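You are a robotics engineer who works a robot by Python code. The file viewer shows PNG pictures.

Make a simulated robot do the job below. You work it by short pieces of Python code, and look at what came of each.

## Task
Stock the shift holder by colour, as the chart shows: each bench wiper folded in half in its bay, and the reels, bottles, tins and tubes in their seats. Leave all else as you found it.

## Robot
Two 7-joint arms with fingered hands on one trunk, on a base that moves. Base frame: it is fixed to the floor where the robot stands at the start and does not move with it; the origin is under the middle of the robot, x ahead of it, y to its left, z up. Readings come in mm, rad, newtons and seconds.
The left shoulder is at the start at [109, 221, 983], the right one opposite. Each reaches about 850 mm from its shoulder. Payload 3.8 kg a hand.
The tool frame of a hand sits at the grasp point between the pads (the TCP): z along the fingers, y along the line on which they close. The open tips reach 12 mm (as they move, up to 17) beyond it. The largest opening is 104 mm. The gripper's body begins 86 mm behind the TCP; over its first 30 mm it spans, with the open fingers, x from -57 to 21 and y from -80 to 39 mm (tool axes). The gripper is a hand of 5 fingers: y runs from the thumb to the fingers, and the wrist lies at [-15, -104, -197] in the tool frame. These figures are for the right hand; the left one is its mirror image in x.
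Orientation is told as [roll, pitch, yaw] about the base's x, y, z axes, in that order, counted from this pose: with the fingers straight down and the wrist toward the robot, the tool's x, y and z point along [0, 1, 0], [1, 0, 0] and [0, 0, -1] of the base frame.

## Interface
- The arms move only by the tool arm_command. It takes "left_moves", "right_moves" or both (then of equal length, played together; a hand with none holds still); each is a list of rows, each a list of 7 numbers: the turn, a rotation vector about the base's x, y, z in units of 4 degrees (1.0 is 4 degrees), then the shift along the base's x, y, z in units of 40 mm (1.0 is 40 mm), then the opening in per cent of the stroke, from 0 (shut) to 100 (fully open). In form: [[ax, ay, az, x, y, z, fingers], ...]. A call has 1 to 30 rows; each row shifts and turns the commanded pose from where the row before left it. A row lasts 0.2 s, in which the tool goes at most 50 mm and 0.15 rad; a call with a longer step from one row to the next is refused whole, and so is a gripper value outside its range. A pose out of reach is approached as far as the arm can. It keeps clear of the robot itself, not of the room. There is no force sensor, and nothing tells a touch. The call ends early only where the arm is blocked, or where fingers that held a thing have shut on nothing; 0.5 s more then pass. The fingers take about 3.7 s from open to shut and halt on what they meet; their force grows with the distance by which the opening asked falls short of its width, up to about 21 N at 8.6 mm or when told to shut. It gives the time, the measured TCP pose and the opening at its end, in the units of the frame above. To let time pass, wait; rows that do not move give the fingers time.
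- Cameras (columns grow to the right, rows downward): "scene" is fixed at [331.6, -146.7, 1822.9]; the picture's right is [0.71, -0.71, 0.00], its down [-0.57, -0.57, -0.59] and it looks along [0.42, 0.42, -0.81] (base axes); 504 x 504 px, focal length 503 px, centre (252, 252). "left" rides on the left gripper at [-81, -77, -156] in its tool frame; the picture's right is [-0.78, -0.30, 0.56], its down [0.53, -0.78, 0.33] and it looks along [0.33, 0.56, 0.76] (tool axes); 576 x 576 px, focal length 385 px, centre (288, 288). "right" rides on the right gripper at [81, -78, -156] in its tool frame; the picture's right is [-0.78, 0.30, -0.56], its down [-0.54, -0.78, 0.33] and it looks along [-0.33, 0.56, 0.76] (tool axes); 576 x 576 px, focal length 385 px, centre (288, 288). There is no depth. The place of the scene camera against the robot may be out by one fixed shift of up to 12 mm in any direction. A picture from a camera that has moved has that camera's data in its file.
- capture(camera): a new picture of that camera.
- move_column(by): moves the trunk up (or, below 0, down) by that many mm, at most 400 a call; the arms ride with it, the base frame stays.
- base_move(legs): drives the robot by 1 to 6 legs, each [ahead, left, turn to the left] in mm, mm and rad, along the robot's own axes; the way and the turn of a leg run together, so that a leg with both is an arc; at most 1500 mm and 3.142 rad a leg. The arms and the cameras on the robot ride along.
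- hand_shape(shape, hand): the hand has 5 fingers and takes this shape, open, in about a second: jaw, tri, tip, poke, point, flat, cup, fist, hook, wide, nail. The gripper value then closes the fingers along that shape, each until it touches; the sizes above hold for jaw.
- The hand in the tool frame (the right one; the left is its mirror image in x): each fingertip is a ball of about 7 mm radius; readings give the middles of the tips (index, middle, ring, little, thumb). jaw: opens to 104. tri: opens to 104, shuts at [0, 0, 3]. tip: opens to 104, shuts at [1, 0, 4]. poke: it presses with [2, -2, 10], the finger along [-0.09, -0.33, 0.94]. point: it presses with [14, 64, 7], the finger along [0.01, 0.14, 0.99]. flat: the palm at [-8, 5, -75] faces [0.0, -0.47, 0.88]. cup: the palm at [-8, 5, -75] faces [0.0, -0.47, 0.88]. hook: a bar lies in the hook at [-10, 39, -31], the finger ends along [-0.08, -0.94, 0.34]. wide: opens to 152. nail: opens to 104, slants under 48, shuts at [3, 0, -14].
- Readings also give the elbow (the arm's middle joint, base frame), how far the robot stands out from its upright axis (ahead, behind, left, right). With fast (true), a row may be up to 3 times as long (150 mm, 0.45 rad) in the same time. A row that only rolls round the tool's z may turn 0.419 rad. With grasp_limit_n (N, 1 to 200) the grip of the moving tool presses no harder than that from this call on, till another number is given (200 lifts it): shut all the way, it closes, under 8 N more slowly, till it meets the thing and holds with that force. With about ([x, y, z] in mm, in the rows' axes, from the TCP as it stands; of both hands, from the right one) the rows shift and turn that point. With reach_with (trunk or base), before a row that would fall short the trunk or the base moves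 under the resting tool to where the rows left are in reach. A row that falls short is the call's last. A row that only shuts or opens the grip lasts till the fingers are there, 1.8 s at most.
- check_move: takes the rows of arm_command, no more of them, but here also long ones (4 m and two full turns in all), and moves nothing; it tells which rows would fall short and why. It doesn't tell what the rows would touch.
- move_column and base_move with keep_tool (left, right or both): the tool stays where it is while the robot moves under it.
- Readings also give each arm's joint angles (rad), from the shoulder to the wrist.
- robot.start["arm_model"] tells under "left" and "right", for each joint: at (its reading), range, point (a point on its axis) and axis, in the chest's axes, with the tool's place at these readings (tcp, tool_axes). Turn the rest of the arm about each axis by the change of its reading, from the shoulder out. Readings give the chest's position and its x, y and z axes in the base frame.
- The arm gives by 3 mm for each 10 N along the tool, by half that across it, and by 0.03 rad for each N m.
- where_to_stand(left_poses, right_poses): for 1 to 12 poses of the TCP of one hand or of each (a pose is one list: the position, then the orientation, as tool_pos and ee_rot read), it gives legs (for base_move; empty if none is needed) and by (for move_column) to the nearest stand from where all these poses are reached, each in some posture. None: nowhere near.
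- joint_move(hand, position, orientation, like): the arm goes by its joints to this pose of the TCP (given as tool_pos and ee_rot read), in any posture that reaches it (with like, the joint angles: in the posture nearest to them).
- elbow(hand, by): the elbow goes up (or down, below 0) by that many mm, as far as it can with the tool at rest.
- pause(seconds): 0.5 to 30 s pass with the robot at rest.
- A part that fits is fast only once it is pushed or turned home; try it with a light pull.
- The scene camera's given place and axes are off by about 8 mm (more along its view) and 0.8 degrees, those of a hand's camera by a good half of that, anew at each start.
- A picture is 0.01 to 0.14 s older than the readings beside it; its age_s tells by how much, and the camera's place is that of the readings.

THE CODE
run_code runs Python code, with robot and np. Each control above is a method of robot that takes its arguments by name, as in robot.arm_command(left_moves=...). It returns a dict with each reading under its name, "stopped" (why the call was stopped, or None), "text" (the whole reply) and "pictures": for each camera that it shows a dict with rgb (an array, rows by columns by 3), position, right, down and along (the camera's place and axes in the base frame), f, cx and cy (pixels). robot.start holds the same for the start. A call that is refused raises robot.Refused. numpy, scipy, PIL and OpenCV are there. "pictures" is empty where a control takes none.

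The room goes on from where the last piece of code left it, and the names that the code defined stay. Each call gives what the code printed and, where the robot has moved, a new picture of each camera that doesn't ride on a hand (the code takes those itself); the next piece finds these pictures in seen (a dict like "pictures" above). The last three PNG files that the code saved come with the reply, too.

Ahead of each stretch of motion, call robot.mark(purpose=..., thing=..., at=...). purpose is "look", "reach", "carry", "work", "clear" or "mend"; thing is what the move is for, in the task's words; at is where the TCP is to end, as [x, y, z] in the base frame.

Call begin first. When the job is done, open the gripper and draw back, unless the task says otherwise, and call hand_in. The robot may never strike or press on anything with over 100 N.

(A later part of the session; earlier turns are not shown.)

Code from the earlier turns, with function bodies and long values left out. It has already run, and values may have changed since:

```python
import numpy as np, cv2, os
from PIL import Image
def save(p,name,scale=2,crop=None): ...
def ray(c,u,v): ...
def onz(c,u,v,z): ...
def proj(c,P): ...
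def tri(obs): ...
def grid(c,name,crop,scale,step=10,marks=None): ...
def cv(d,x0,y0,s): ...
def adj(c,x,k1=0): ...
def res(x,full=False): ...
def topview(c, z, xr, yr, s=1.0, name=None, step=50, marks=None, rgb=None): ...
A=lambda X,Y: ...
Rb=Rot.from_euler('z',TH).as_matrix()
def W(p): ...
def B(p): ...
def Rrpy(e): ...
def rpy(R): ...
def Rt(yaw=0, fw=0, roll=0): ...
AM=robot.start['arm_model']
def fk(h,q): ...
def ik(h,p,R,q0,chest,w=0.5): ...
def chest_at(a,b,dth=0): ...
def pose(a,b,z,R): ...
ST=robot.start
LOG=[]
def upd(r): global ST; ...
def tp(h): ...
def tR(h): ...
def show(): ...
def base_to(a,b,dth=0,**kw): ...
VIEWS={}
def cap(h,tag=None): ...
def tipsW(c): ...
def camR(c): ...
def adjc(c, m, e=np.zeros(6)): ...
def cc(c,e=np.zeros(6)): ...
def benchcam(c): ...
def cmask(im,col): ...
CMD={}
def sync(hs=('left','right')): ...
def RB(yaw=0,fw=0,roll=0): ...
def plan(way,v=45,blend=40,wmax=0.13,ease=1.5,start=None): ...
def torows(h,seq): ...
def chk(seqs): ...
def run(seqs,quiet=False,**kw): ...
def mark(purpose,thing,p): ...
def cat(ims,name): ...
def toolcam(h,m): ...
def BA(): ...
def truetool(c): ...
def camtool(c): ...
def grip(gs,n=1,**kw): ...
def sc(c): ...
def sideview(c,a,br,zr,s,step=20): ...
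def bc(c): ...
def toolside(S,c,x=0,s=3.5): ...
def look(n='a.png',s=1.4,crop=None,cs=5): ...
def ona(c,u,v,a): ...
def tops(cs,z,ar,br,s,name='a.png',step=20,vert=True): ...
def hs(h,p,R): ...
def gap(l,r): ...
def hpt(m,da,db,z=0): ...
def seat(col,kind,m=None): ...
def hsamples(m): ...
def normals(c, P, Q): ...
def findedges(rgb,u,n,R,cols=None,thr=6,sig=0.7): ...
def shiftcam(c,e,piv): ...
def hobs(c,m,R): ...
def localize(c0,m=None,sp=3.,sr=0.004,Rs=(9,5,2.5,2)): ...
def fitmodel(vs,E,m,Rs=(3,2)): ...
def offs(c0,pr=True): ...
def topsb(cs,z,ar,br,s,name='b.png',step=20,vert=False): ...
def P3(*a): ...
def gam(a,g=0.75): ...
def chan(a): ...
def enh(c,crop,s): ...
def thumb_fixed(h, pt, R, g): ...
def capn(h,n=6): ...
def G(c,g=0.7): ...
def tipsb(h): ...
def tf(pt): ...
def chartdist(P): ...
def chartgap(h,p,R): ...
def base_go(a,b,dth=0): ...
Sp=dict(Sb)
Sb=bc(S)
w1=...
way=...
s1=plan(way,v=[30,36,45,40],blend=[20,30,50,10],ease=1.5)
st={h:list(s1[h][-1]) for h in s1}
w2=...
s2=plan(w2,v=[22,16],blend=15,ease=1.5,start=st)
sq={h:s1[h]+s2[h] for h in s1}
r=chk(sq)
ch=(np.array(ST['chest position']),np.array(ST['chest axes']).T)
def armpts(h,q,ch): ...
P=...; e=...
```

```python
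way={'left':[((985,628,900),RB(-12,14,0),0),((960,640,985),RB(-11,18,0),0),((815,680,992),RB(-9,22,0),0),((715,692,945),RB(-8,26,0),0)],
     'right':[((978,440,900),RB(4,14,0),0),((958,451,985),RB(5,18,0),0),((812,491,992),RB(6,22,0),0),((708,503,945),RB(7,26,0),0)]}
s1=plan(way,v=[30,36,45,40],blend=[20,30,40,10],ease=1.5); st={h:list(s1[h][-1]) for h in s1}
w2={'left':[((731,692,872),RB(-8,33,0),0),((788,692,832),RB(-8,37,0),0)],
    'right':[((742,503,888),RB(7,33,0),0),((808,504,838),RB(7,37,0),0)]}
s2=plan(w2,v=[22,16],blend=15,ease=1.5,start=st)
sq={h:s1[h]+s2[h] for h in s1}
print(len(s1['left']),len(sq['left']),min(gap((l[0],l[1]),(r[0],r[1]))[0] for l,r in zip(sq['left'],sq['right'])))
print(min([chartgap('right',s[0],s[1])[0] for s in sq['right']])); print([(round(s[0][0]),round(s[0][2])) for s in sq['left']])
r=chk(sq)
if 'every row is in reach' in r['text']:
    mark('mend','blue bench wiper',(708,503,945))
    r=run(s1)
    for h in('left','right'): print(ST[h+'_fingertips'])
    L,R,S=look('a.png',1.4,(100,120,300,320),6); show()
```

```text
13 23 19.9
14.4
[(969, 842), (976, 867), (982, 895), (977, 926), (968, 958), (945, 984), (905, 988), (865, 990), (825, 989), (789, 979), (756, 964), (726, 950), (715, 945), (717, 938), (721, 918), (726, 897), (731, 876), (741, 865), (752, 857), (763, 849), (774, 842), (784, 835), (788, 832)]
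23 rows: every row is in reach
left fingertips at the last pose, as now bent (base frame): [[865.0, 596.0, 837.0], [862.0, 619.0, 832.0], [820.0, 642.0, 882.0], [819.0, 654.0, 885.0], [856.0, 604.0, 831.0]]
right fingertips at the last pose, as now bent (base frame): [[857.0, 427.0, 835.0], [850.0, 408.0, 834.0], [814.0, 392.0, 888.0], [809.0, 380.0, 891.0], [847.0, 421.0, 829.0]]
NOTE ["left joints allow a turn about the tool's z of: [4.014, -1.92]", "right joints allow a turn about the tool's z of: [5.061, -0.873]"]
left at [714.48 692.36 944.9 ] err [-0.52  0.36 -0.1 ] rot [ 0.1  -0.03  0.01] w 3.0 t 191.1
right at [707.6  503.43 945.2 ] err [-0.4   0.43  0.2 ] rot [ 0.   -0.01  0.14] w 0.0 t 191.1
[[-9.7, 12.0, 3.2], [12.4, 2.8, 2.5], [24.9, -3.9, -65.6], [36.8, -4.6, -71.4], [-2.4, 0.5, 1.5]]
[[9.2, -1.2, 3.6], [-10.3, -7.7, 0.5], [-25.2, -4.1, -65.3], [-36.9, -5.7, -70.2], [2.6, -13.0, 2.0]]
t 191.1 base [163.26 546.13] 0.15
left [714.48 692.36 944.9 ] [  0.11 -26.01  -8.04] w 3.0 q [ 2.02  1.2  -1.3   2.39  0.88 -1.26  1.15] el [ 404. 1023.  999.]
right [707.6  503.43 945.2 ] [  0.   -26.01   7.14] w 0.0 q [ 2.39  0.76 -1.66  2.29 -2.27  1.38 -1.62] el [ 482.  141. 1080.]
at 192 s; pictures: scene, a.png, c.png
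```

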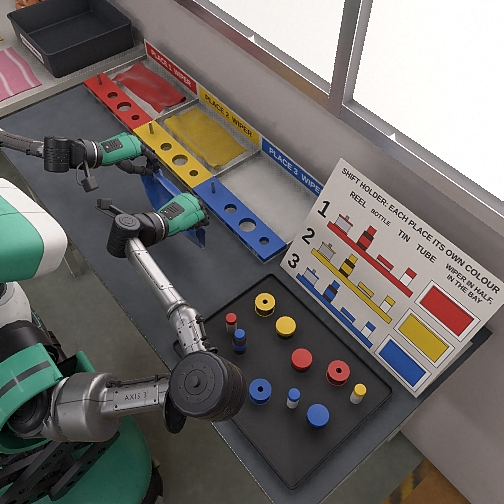

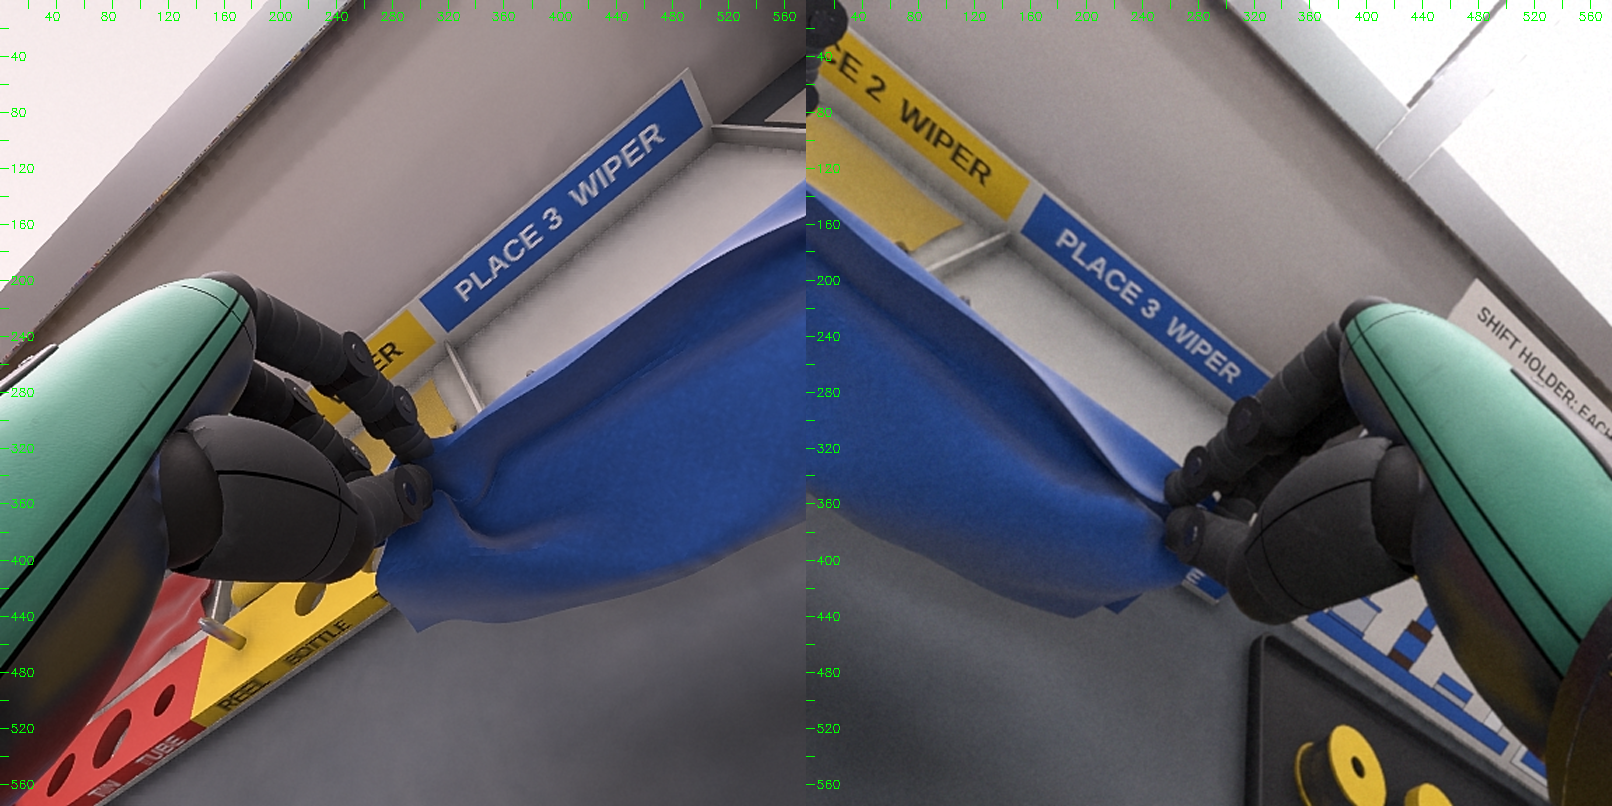

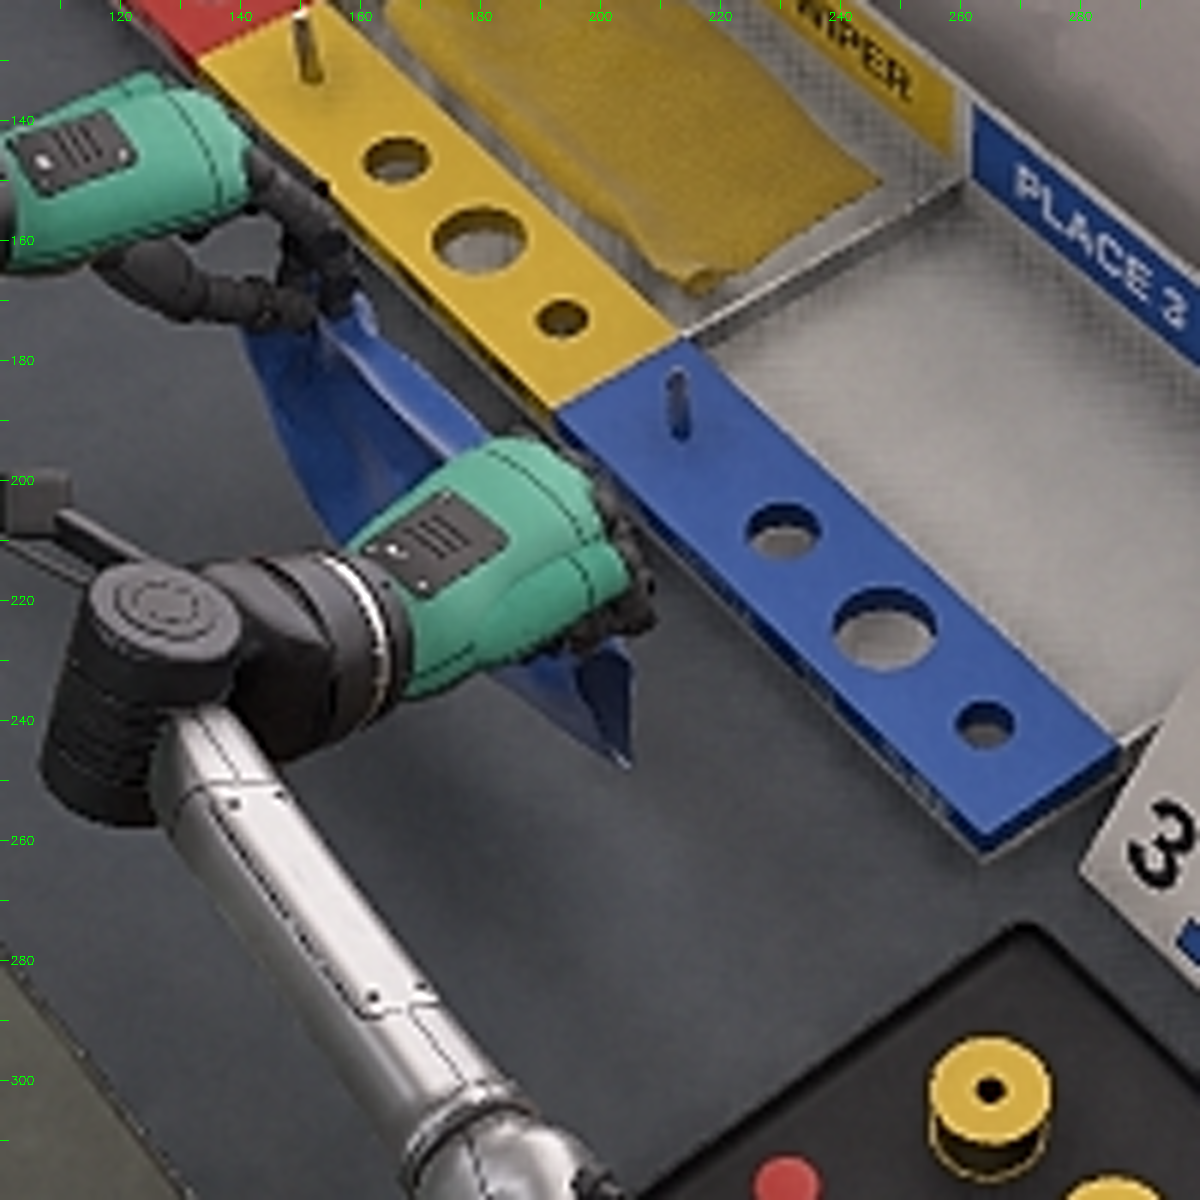

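```python
L=capn('left',5);R=capn('right',6);S=capn('scene',10); Sb=bc(S); VIEWS['R11']=R
cat([grid(G(S,.55),'c.png',(170,215,215,260),20,5),grid(G(R,.55),'c.png',(150,360,280,460),9,10)],'c.png')
print(tri([(Sb,204.5,248.3),(bc(R),222,438.5)]),tri([(Sb,204.5,248.3),(bc(R),191,441.5)]))
```

```text
(array([713.19, 484.85, 862.63]), [array([ 0.4, -1. ]), array([-0.9,  4.4])]) (array([718.97, 496.41, 841.65]), [array([ 0. , -0.1]), array([-0.1,  0.3])])
at 193 s; pictures: none, as the robot has not moved
```

```python
a_=grid(G(S,.55),'c.png',(170,215,215,260),20,5); b_=grid(G(R,.55),'a.png',(150,360,280,460),9,10)
print(a_.shape,b_.shape)
```

```text
(900, 900, 3) (900, 1170, 3)
at 193 s; pictures: c.png, a.png
```

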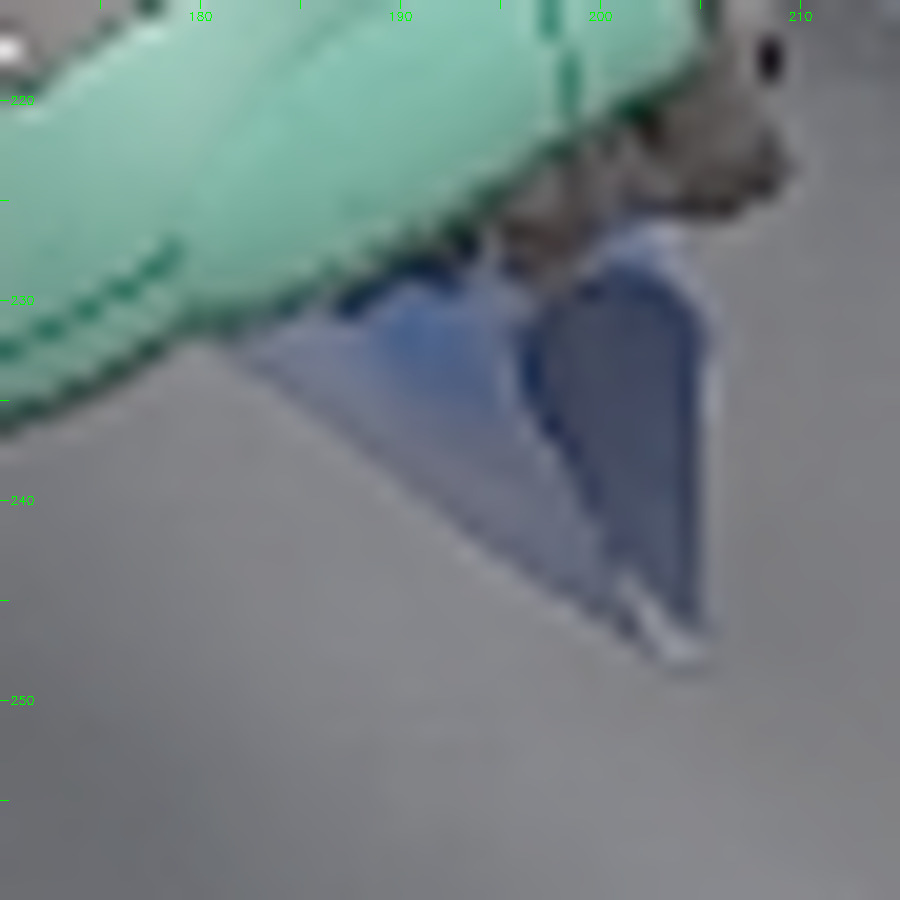

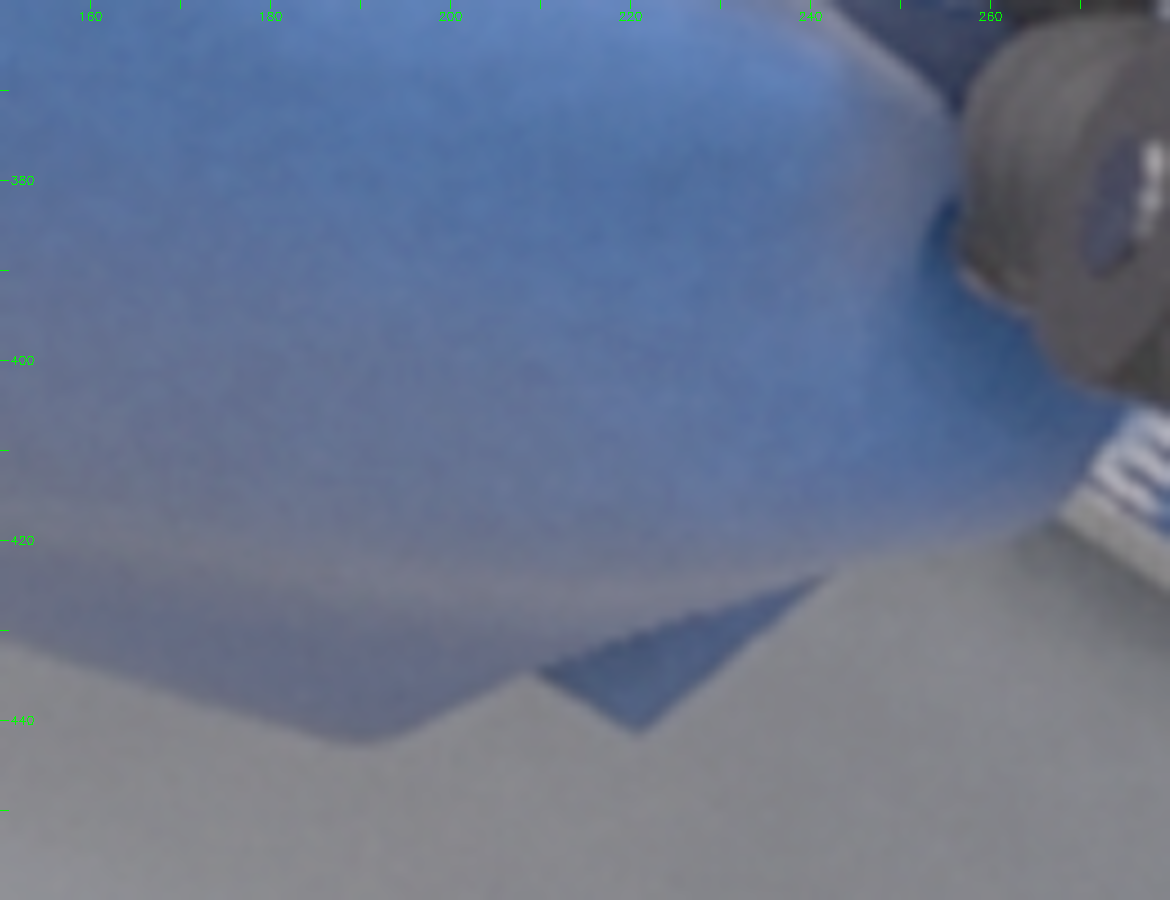

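```python
w2={'left':[((700,692,918),RB(-9,2,0),0),((708,692,893),RB(-9,3,0),0),((730,692,866),RB(-9,18,0),0),((790,692,832),RB(-8,37,0),0)],
    'right':[((690,503,920),RB(8,0,0),0),((702,503,901),RB(8,1,0),0),((748,503,886),RB(8,18,0),0),((803,504,838),RB(7,37,0),0)]}
sq=plan(w2,v=[20,14,16,16],blend=8,ease=1.5)
print(len(sq['left']),min(gap((l[0],l[1]),(r[0],r[1]))[0] for l,r in zip(sq['left'],sq['right'])))
r=chk(sq)
if 'every row is in reach' in r['text']:
    mark('mend','blue bench wiper',(803,504,838))
    r=run(sq)
    for h in('left','right'): print(ST[h+'_fingertips'])
    L,R,S=look('a.png',1.4,(100,120,300,320),6); show()
    tops([G(L),G(R)],803,(660,880),(440,770),4,'b.png')
```

```text
15 19.1
15 rows: every row is in reach
left fingertips at the last pose, as now bent (base frame): [[867.0, 595.0, 837.0], [864.0, 618.0, 832.0], [822.0, 641.0, 882.0], [821.0, 654.0, 885.0], [858.0, 603.0, 831.0]]
right fingertips at the last pose, as now bent (base frame): [[852.0, 427.0, 835.0], [845.0, 408.0, 833.0], [809.0, 392.0, 888.0], [804.0, 380.0, 891.0], [842.0, 421.0, 829.0]]
NOTE ["left joints allow a turn about the tool's z of: [0.698, -1.92]", "right joints allow a turn about the tool's z of: [5.76, 0.0]"]
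left at [789.59 692.33 832.8 ] err [-0.41  0.33  0.8 ] rot [ 0.13 -0.09 -0.05] w 3.0 t 196.3
right at [802.94 504.1  838.  ] err [-0.06  0.1   0.  ] rot [-0.08 -0.14 -0.1 ] w 0.0 t 196.3
[[-9.7, 12.0, 3.2], [12.4, 2.8, 2.5], [24.9, -3.9, -65.6], [36.8, -4.6, -71.4], [-2.4, 0.5, 1.5]]
[[9.2, -1.2, 3.6], [-10.3, -7.7, 0.5], [-25.2, -4.1, -65.3], [-36.9, -5.7, -70.2], [2.6, -13.0, 2.0]]
t 196.3 base [163.25 546.23] 0.15
left [789.59 692.33 832.8 ] [  0.17 -37.07  -8.15] w 3.0 q [ 1.7   1.13 -1.51  2.24  0.13 -0.98  1.44] el [ 418. 1015.  950.]
right [802.94 504.1  838.  ] [ -0.11 -37.13   6.97] w 0.0 q [ 2.32  0.59 -2.12  2.08 -2.87  1.17 -1.22] el [ 514.  178. 1066.]
at 196 s; pictures: scene, a.png, c.png, b.png
```

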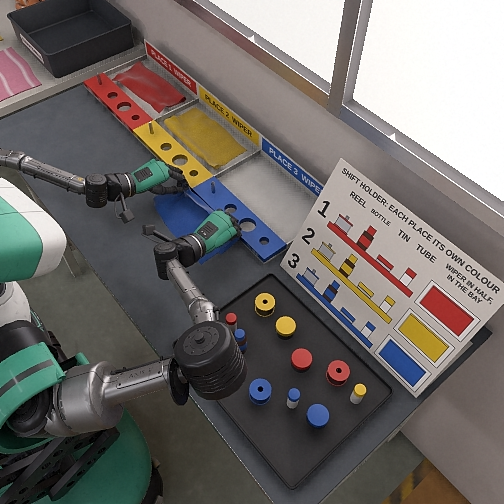

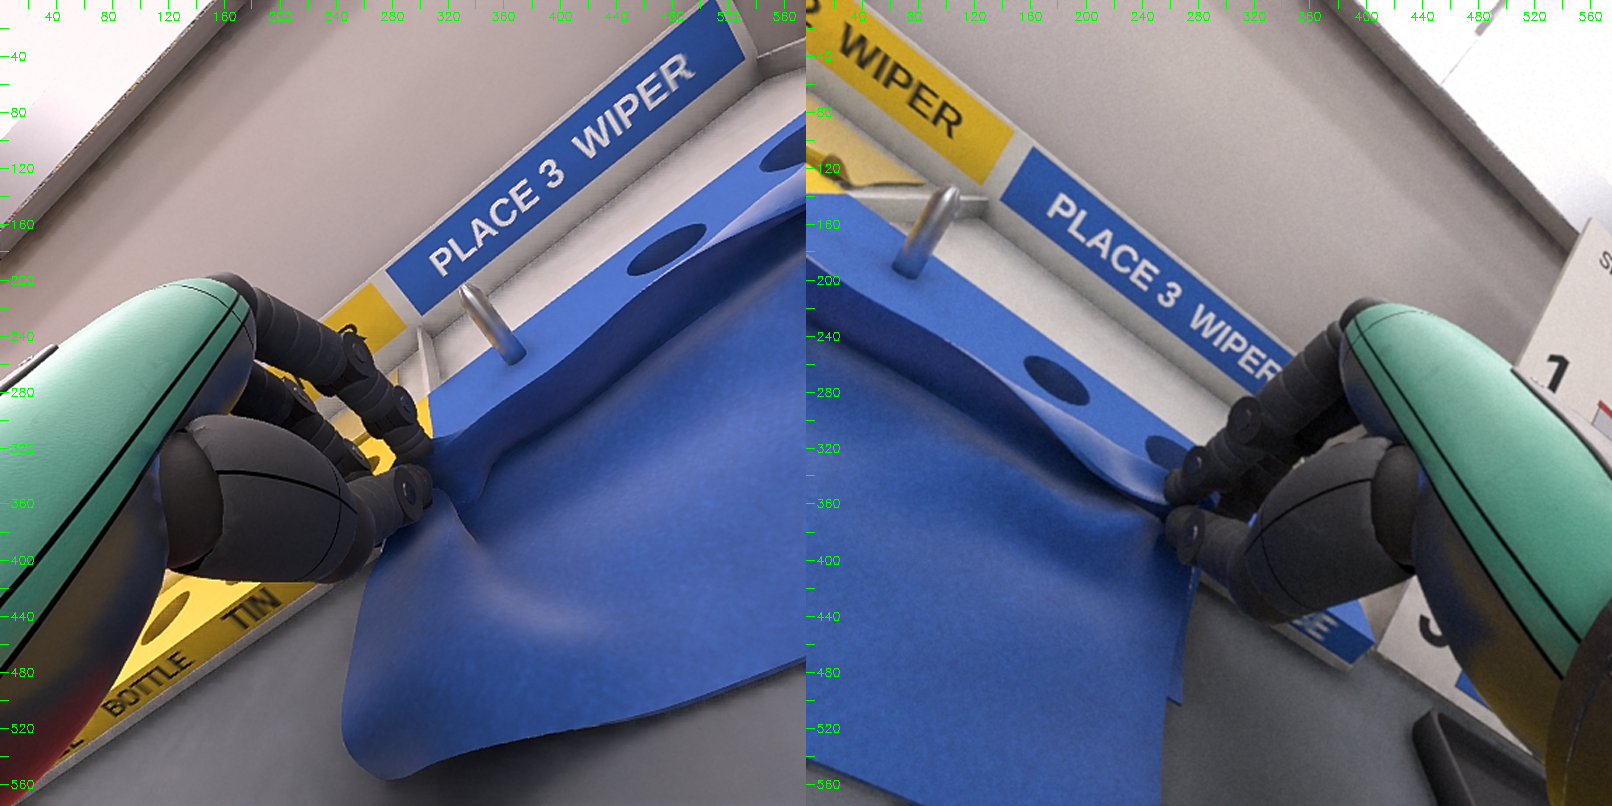

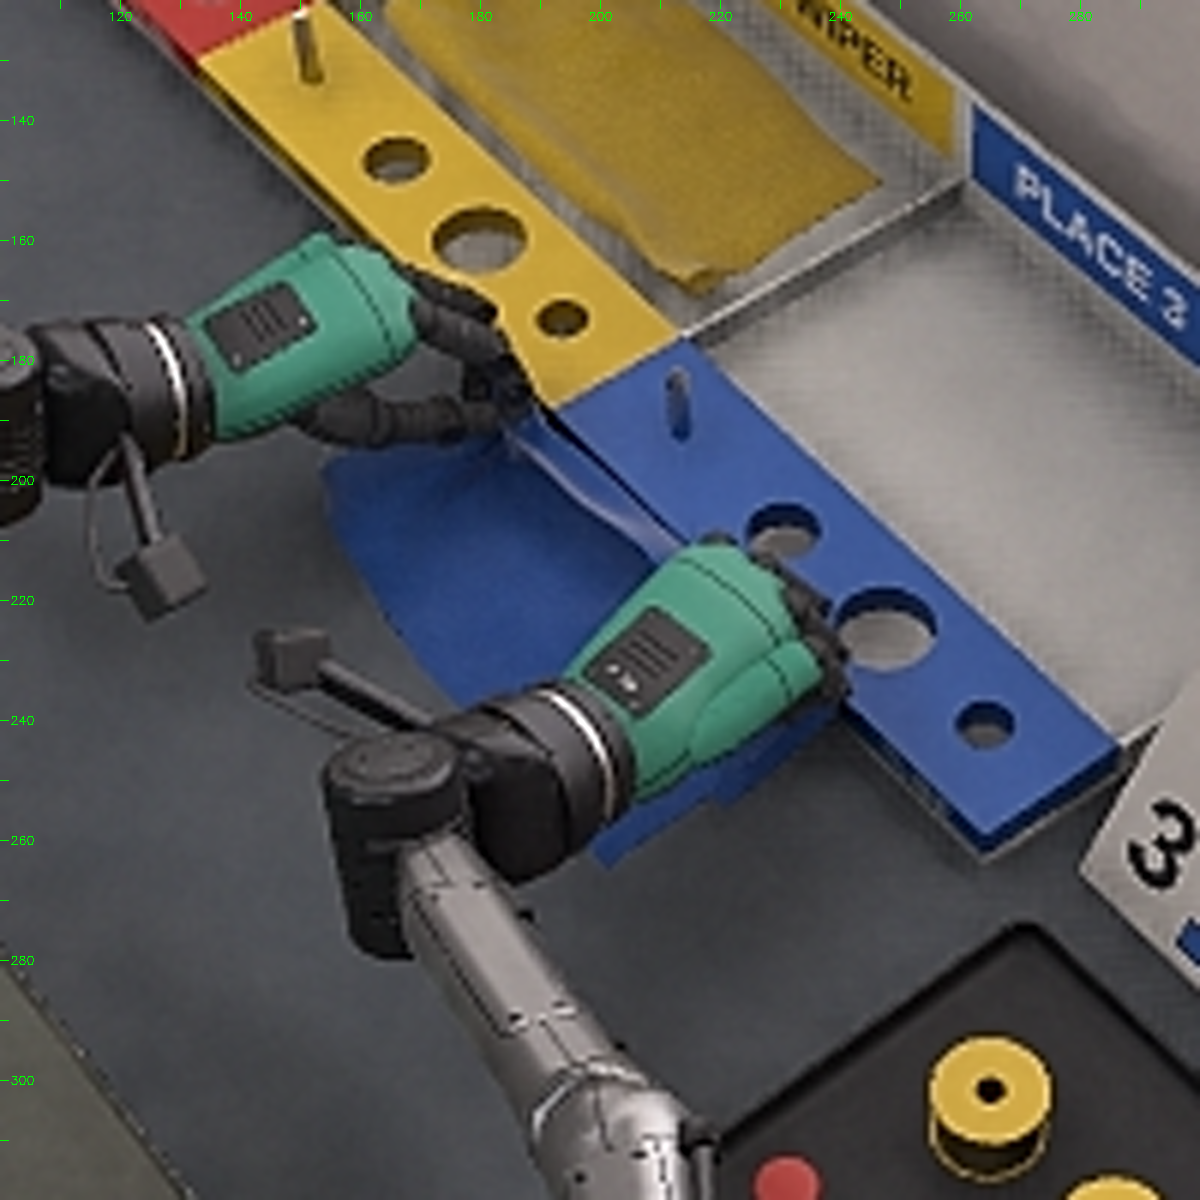

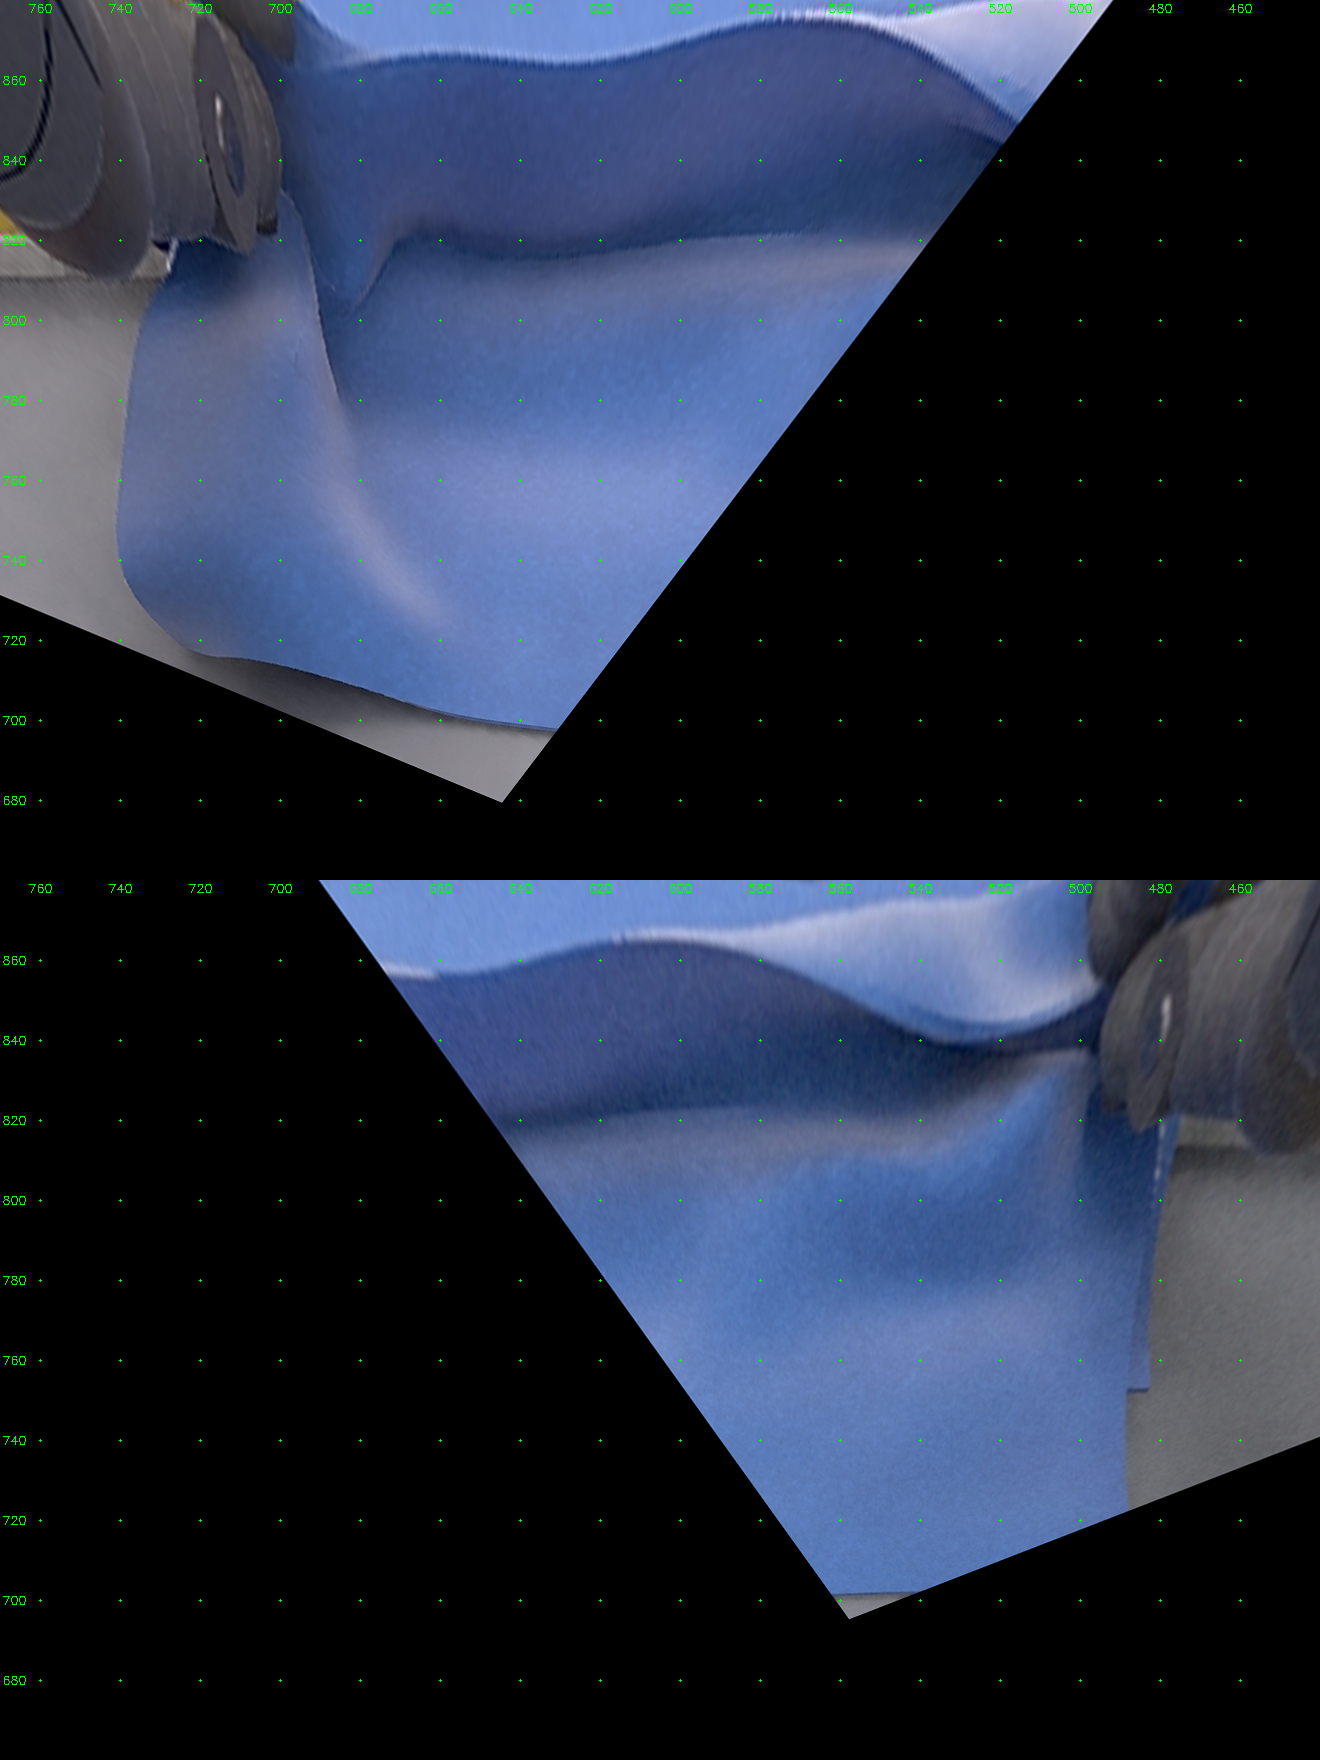

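```python
seqs={}
for h in('left','right'):
    p0,R0,_=CMD[h]; s=[]
    for k in range(1,8): s.append((p0+R0[:,1]*2.4*k+[0,0,max(0,k-4)*3],R0,42))
    seqs[h]=s
st={h:list(seqs[h][-1]) for h in seqs}
w={'left':[((795,693,885),RB(-8,28,0),42),((745,705,865),RB(-7,0,0),42)],'right':[((803,506,888),RB(7,28,0),42),((728,514,865),RB(7,0,0),40)]}
s2=plan(w,v=[25,30],blend=20,ease=1,start=st)
sq={h:seqs[h]+s2[h] for h in seqs}
print(len(sq['left']),min(gap((l[0],l[1]),(r[0],r[1]))[0] for l,r in zip(sq['left'],sq['right'])))
r=chk(sq)
if 'every row is in reach' in r['text']:
    mark('mend','blue bench wiper',(728,514,865))
    r=run(sq)
    L,R,S=look('a.png',1.4,(100,120,300,320),6)
    tops([G(L),G(R)],803,(660,880),(440,770),4,'b.png')
```

```text
14 17.1
14 rows: every row is in reach
left fingertips at the last pose, as now bent (base frame): [[825.0, 612.0, 861.0], [820.0, 636.0, 862.0], [816.0, 649.0, 930.0], [818.0, 661.0, 935.0], [815.0, 621.0, 863.0]]
right fingertips at the last pose, as now bent (base frame): [[776.0, 444.0, 862.0], [769.0, 425.0, 865.0], [774.0, 411.0, 930.0], [772.0, 398.0, 935.0], [764.0, 438.0, 863.0]]
NOTE ["left joints allow a turn about the tool's z of: [3.316, -2.618]", "right joints allow a turn about the tool's z of: [2.443, -0.698]"]
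left at [745.42 705.23 863.9 ] err [ 0.42  0.23 -1.1 ] rot [ 0.16 -0.13 -0.07] w 44.3 t 200.3
right at [728.1  514.11 864.6 ] err [ 0.1   0.11 -0.4 ] rot [-0.27 -0.15  0.03] w 42.9 t 200.3
at 200 s; pictures: scene, a.png, c.png, b.png
```

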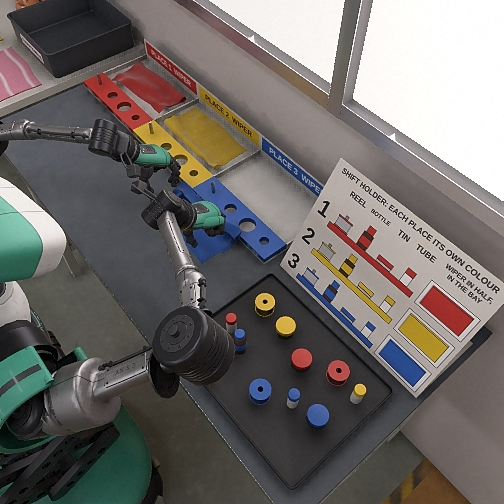

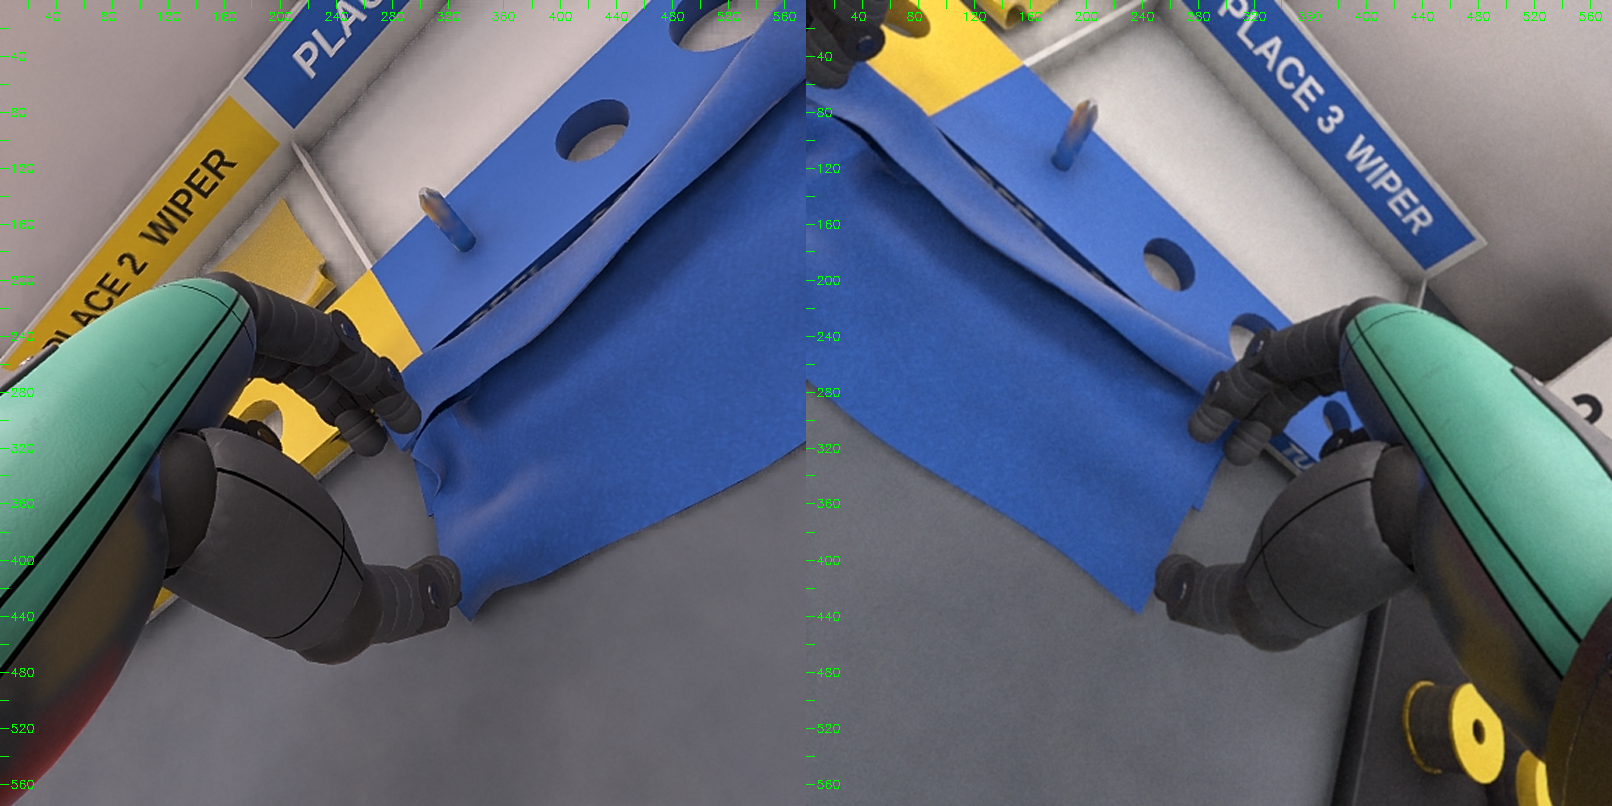

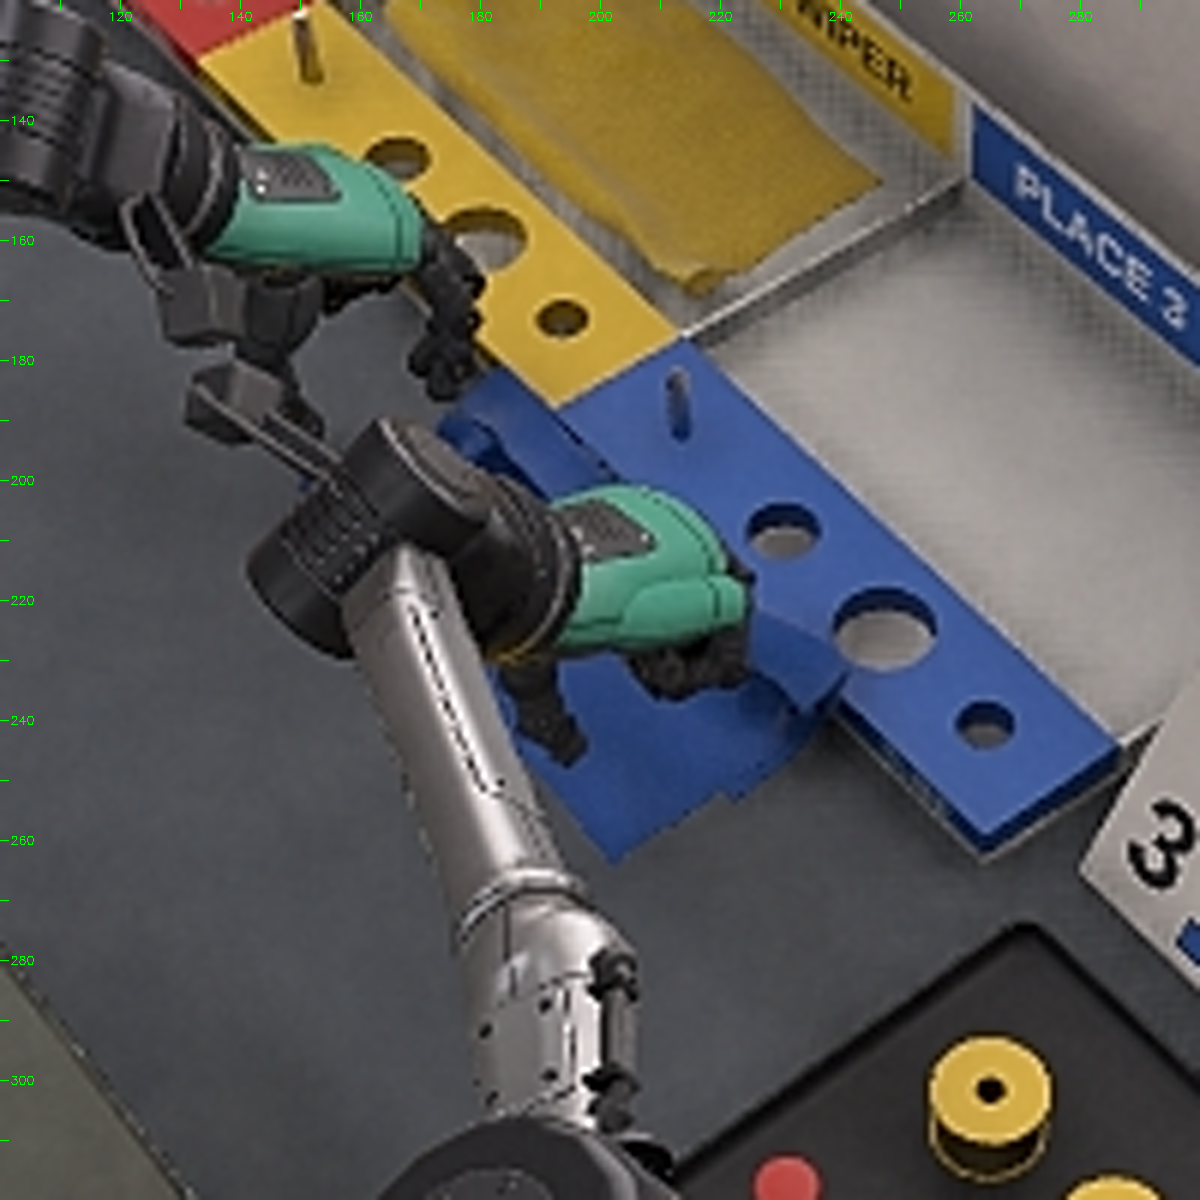

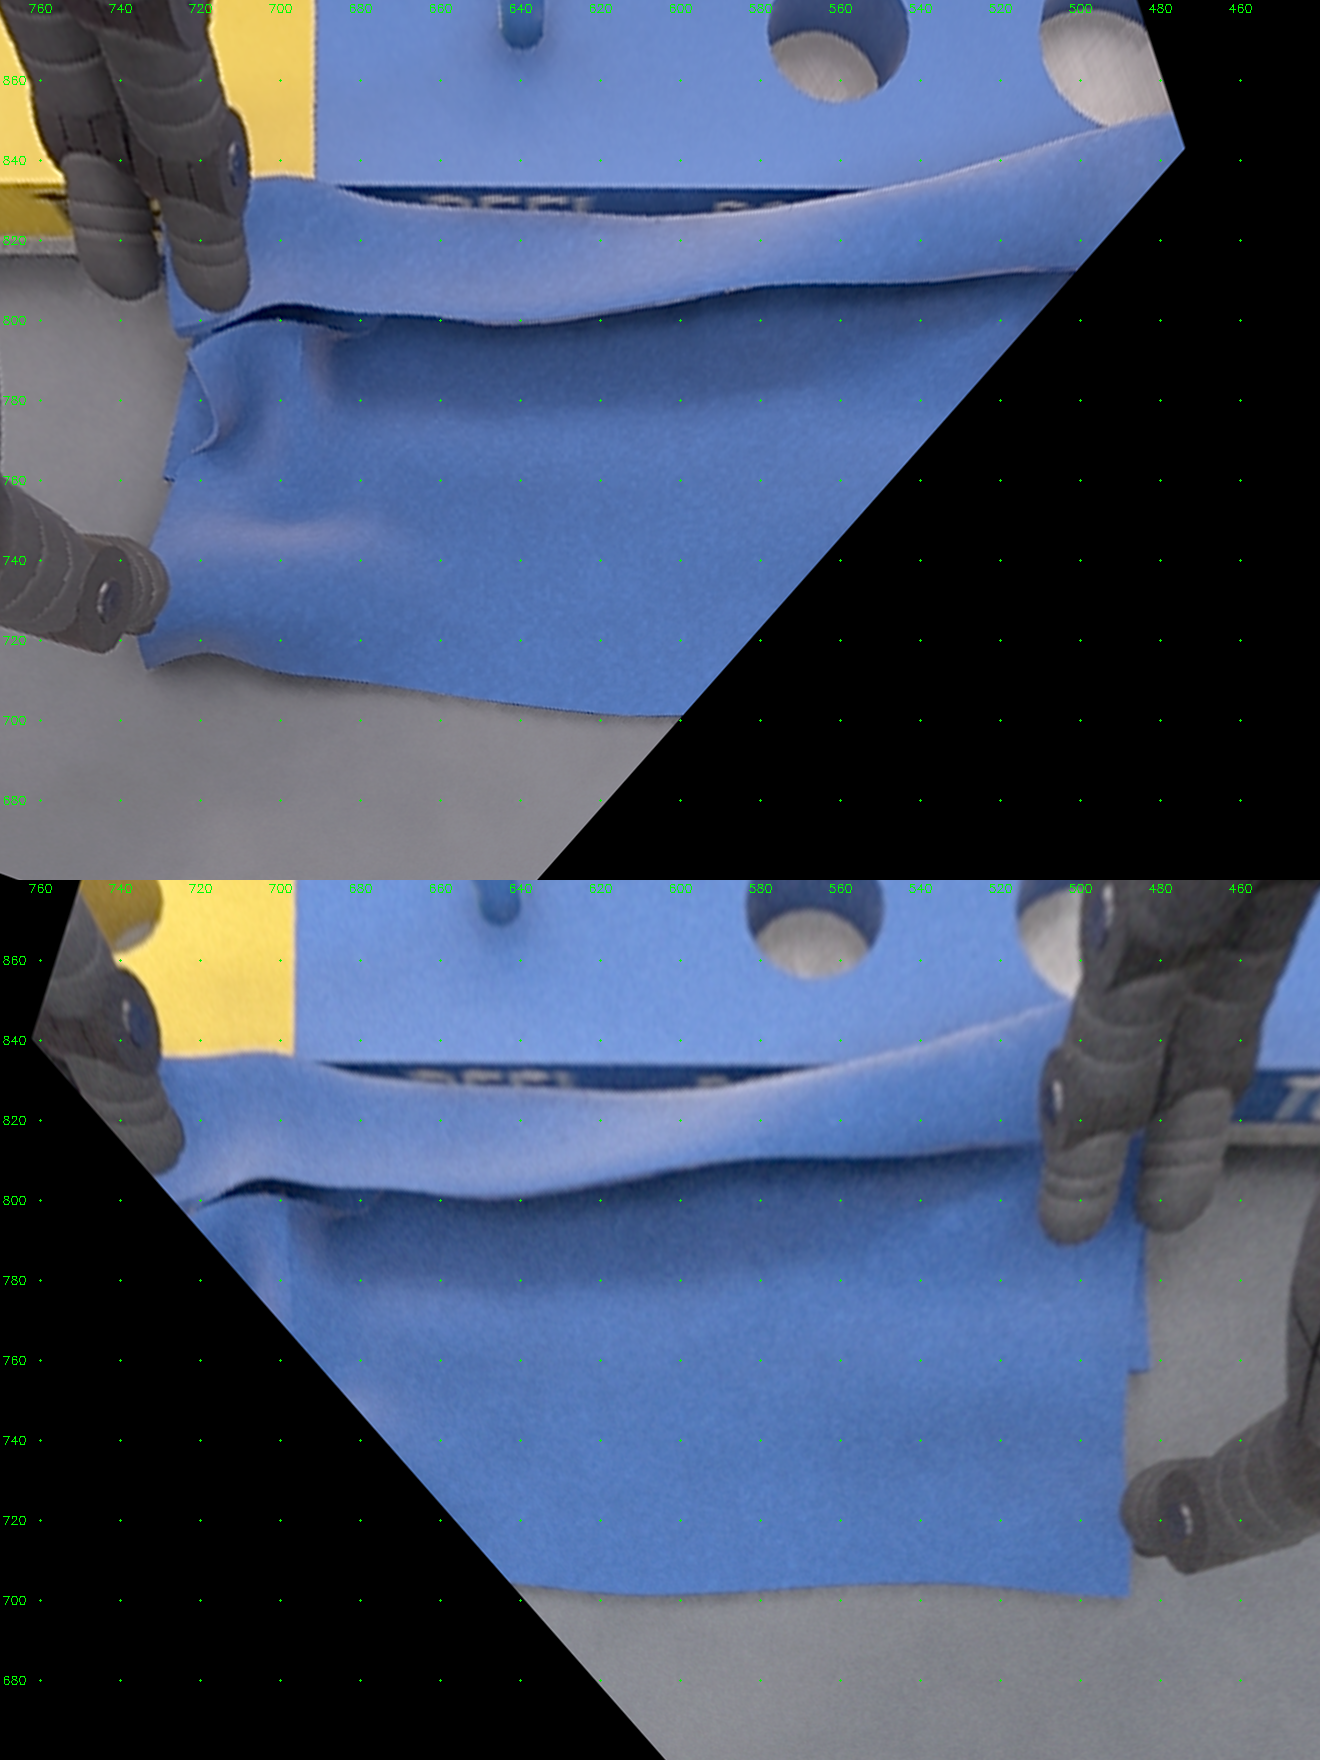

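```python
for c in(L,R): offs(c)
way={'left':[((737,702,835),RB(-7,2.3,0),34),((737,702,812.0),RB(-7,2.3,0),34)],'right':[((729,517,835),RB(7,1.3,0),37),((729,517,811),RB(7,1.3,0),37)]}
sq=plan(way,v=[22,10],blend=8,ease=1.5)
print(len(sq['left']),min(gap((l[0],l[1]),(r[0],r[1]))[0] for l,r in zip(sq['left'],sq['right'])))
way={'left':[((737,702,835),RB(-10,2.3,0),34),((737,702,812.0),RB(-10,2.3,0),34)],'right':[((729,517,835),RB(8,1.3,0),37),((729,517,811),RB(8,1.3,0),37)]}
sq=plan(way,v=[22,10],blend=8,ease=1.5)
g_=min(gap((l[0],l[1]),(r[0],r[1]))[0] for l,r in zip(sq['left'],sq['right'])); print(g_)
if g_>10:
    mark('reach','blue bench wiper',(729,517,811))
    r=run(sq)
    for h in('left','right'): print(ST[h+'_fingertips']); print(tipsb(h))
    L,R,S=look('a.png',1.4,(100,120,300,320),6)
    tops([G(L),G(R)],803,(660,880),(440,770),4,'b.png')
```

```text
left true [744.89 708.44 862.4 ] true-told [-0.53  3.21 -1.5 ] rot [-0.16  0.11  0.34] (168, 0.1)
right true [729.3  510.99 866.6 ] true-told [ 1.2  -3.12  2.  ] rot [-0.29 -0.51 -0.11] (213, 0.09)
6 10.2
16.5
NOTE ["left joints allow a turn about the tool's z of: [3.491, -2.269]", "right joints allow a turn about the tool's z of: [5.411, -0.698]"]
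left at [737.62 701.91 812.9 ] err [ 0.62 -0.09  0.9 ] rot [-0.1   0.08 -0.05] w 35.0 t 202.0
right at [728.83 516.8  811.7 ] err [-0.17 -0.2   0.7 ] rot [-0.16 -0.1  -0.06] w 38.2 t 202.0
[[-9.0, 23.7, 4.0], [9.0, 24.7, 4.3], [25.1, -7.1, -55.5], [37.2, -8.0, -62.4], [0.5, -25.2, 3.4]]
[[759.5 688.9 809.8]
 [763.7 706.4 809.5]
 [713.  706.8 808.5]]
[[9.0, 26.3, 3.7], [-8.9, 25.6, 4.4], [-25.4, -6.8, -54.5], [-37.6, -8.4, -61.8], [0.0, -26.7, 3.5]]
[[753.7 529.4 808.6]
 [755.5 511.5 807.9]
 [702.5 513.1 807.6]]
at 202 s; pictures: scene, a.png, c.png, b.png
```

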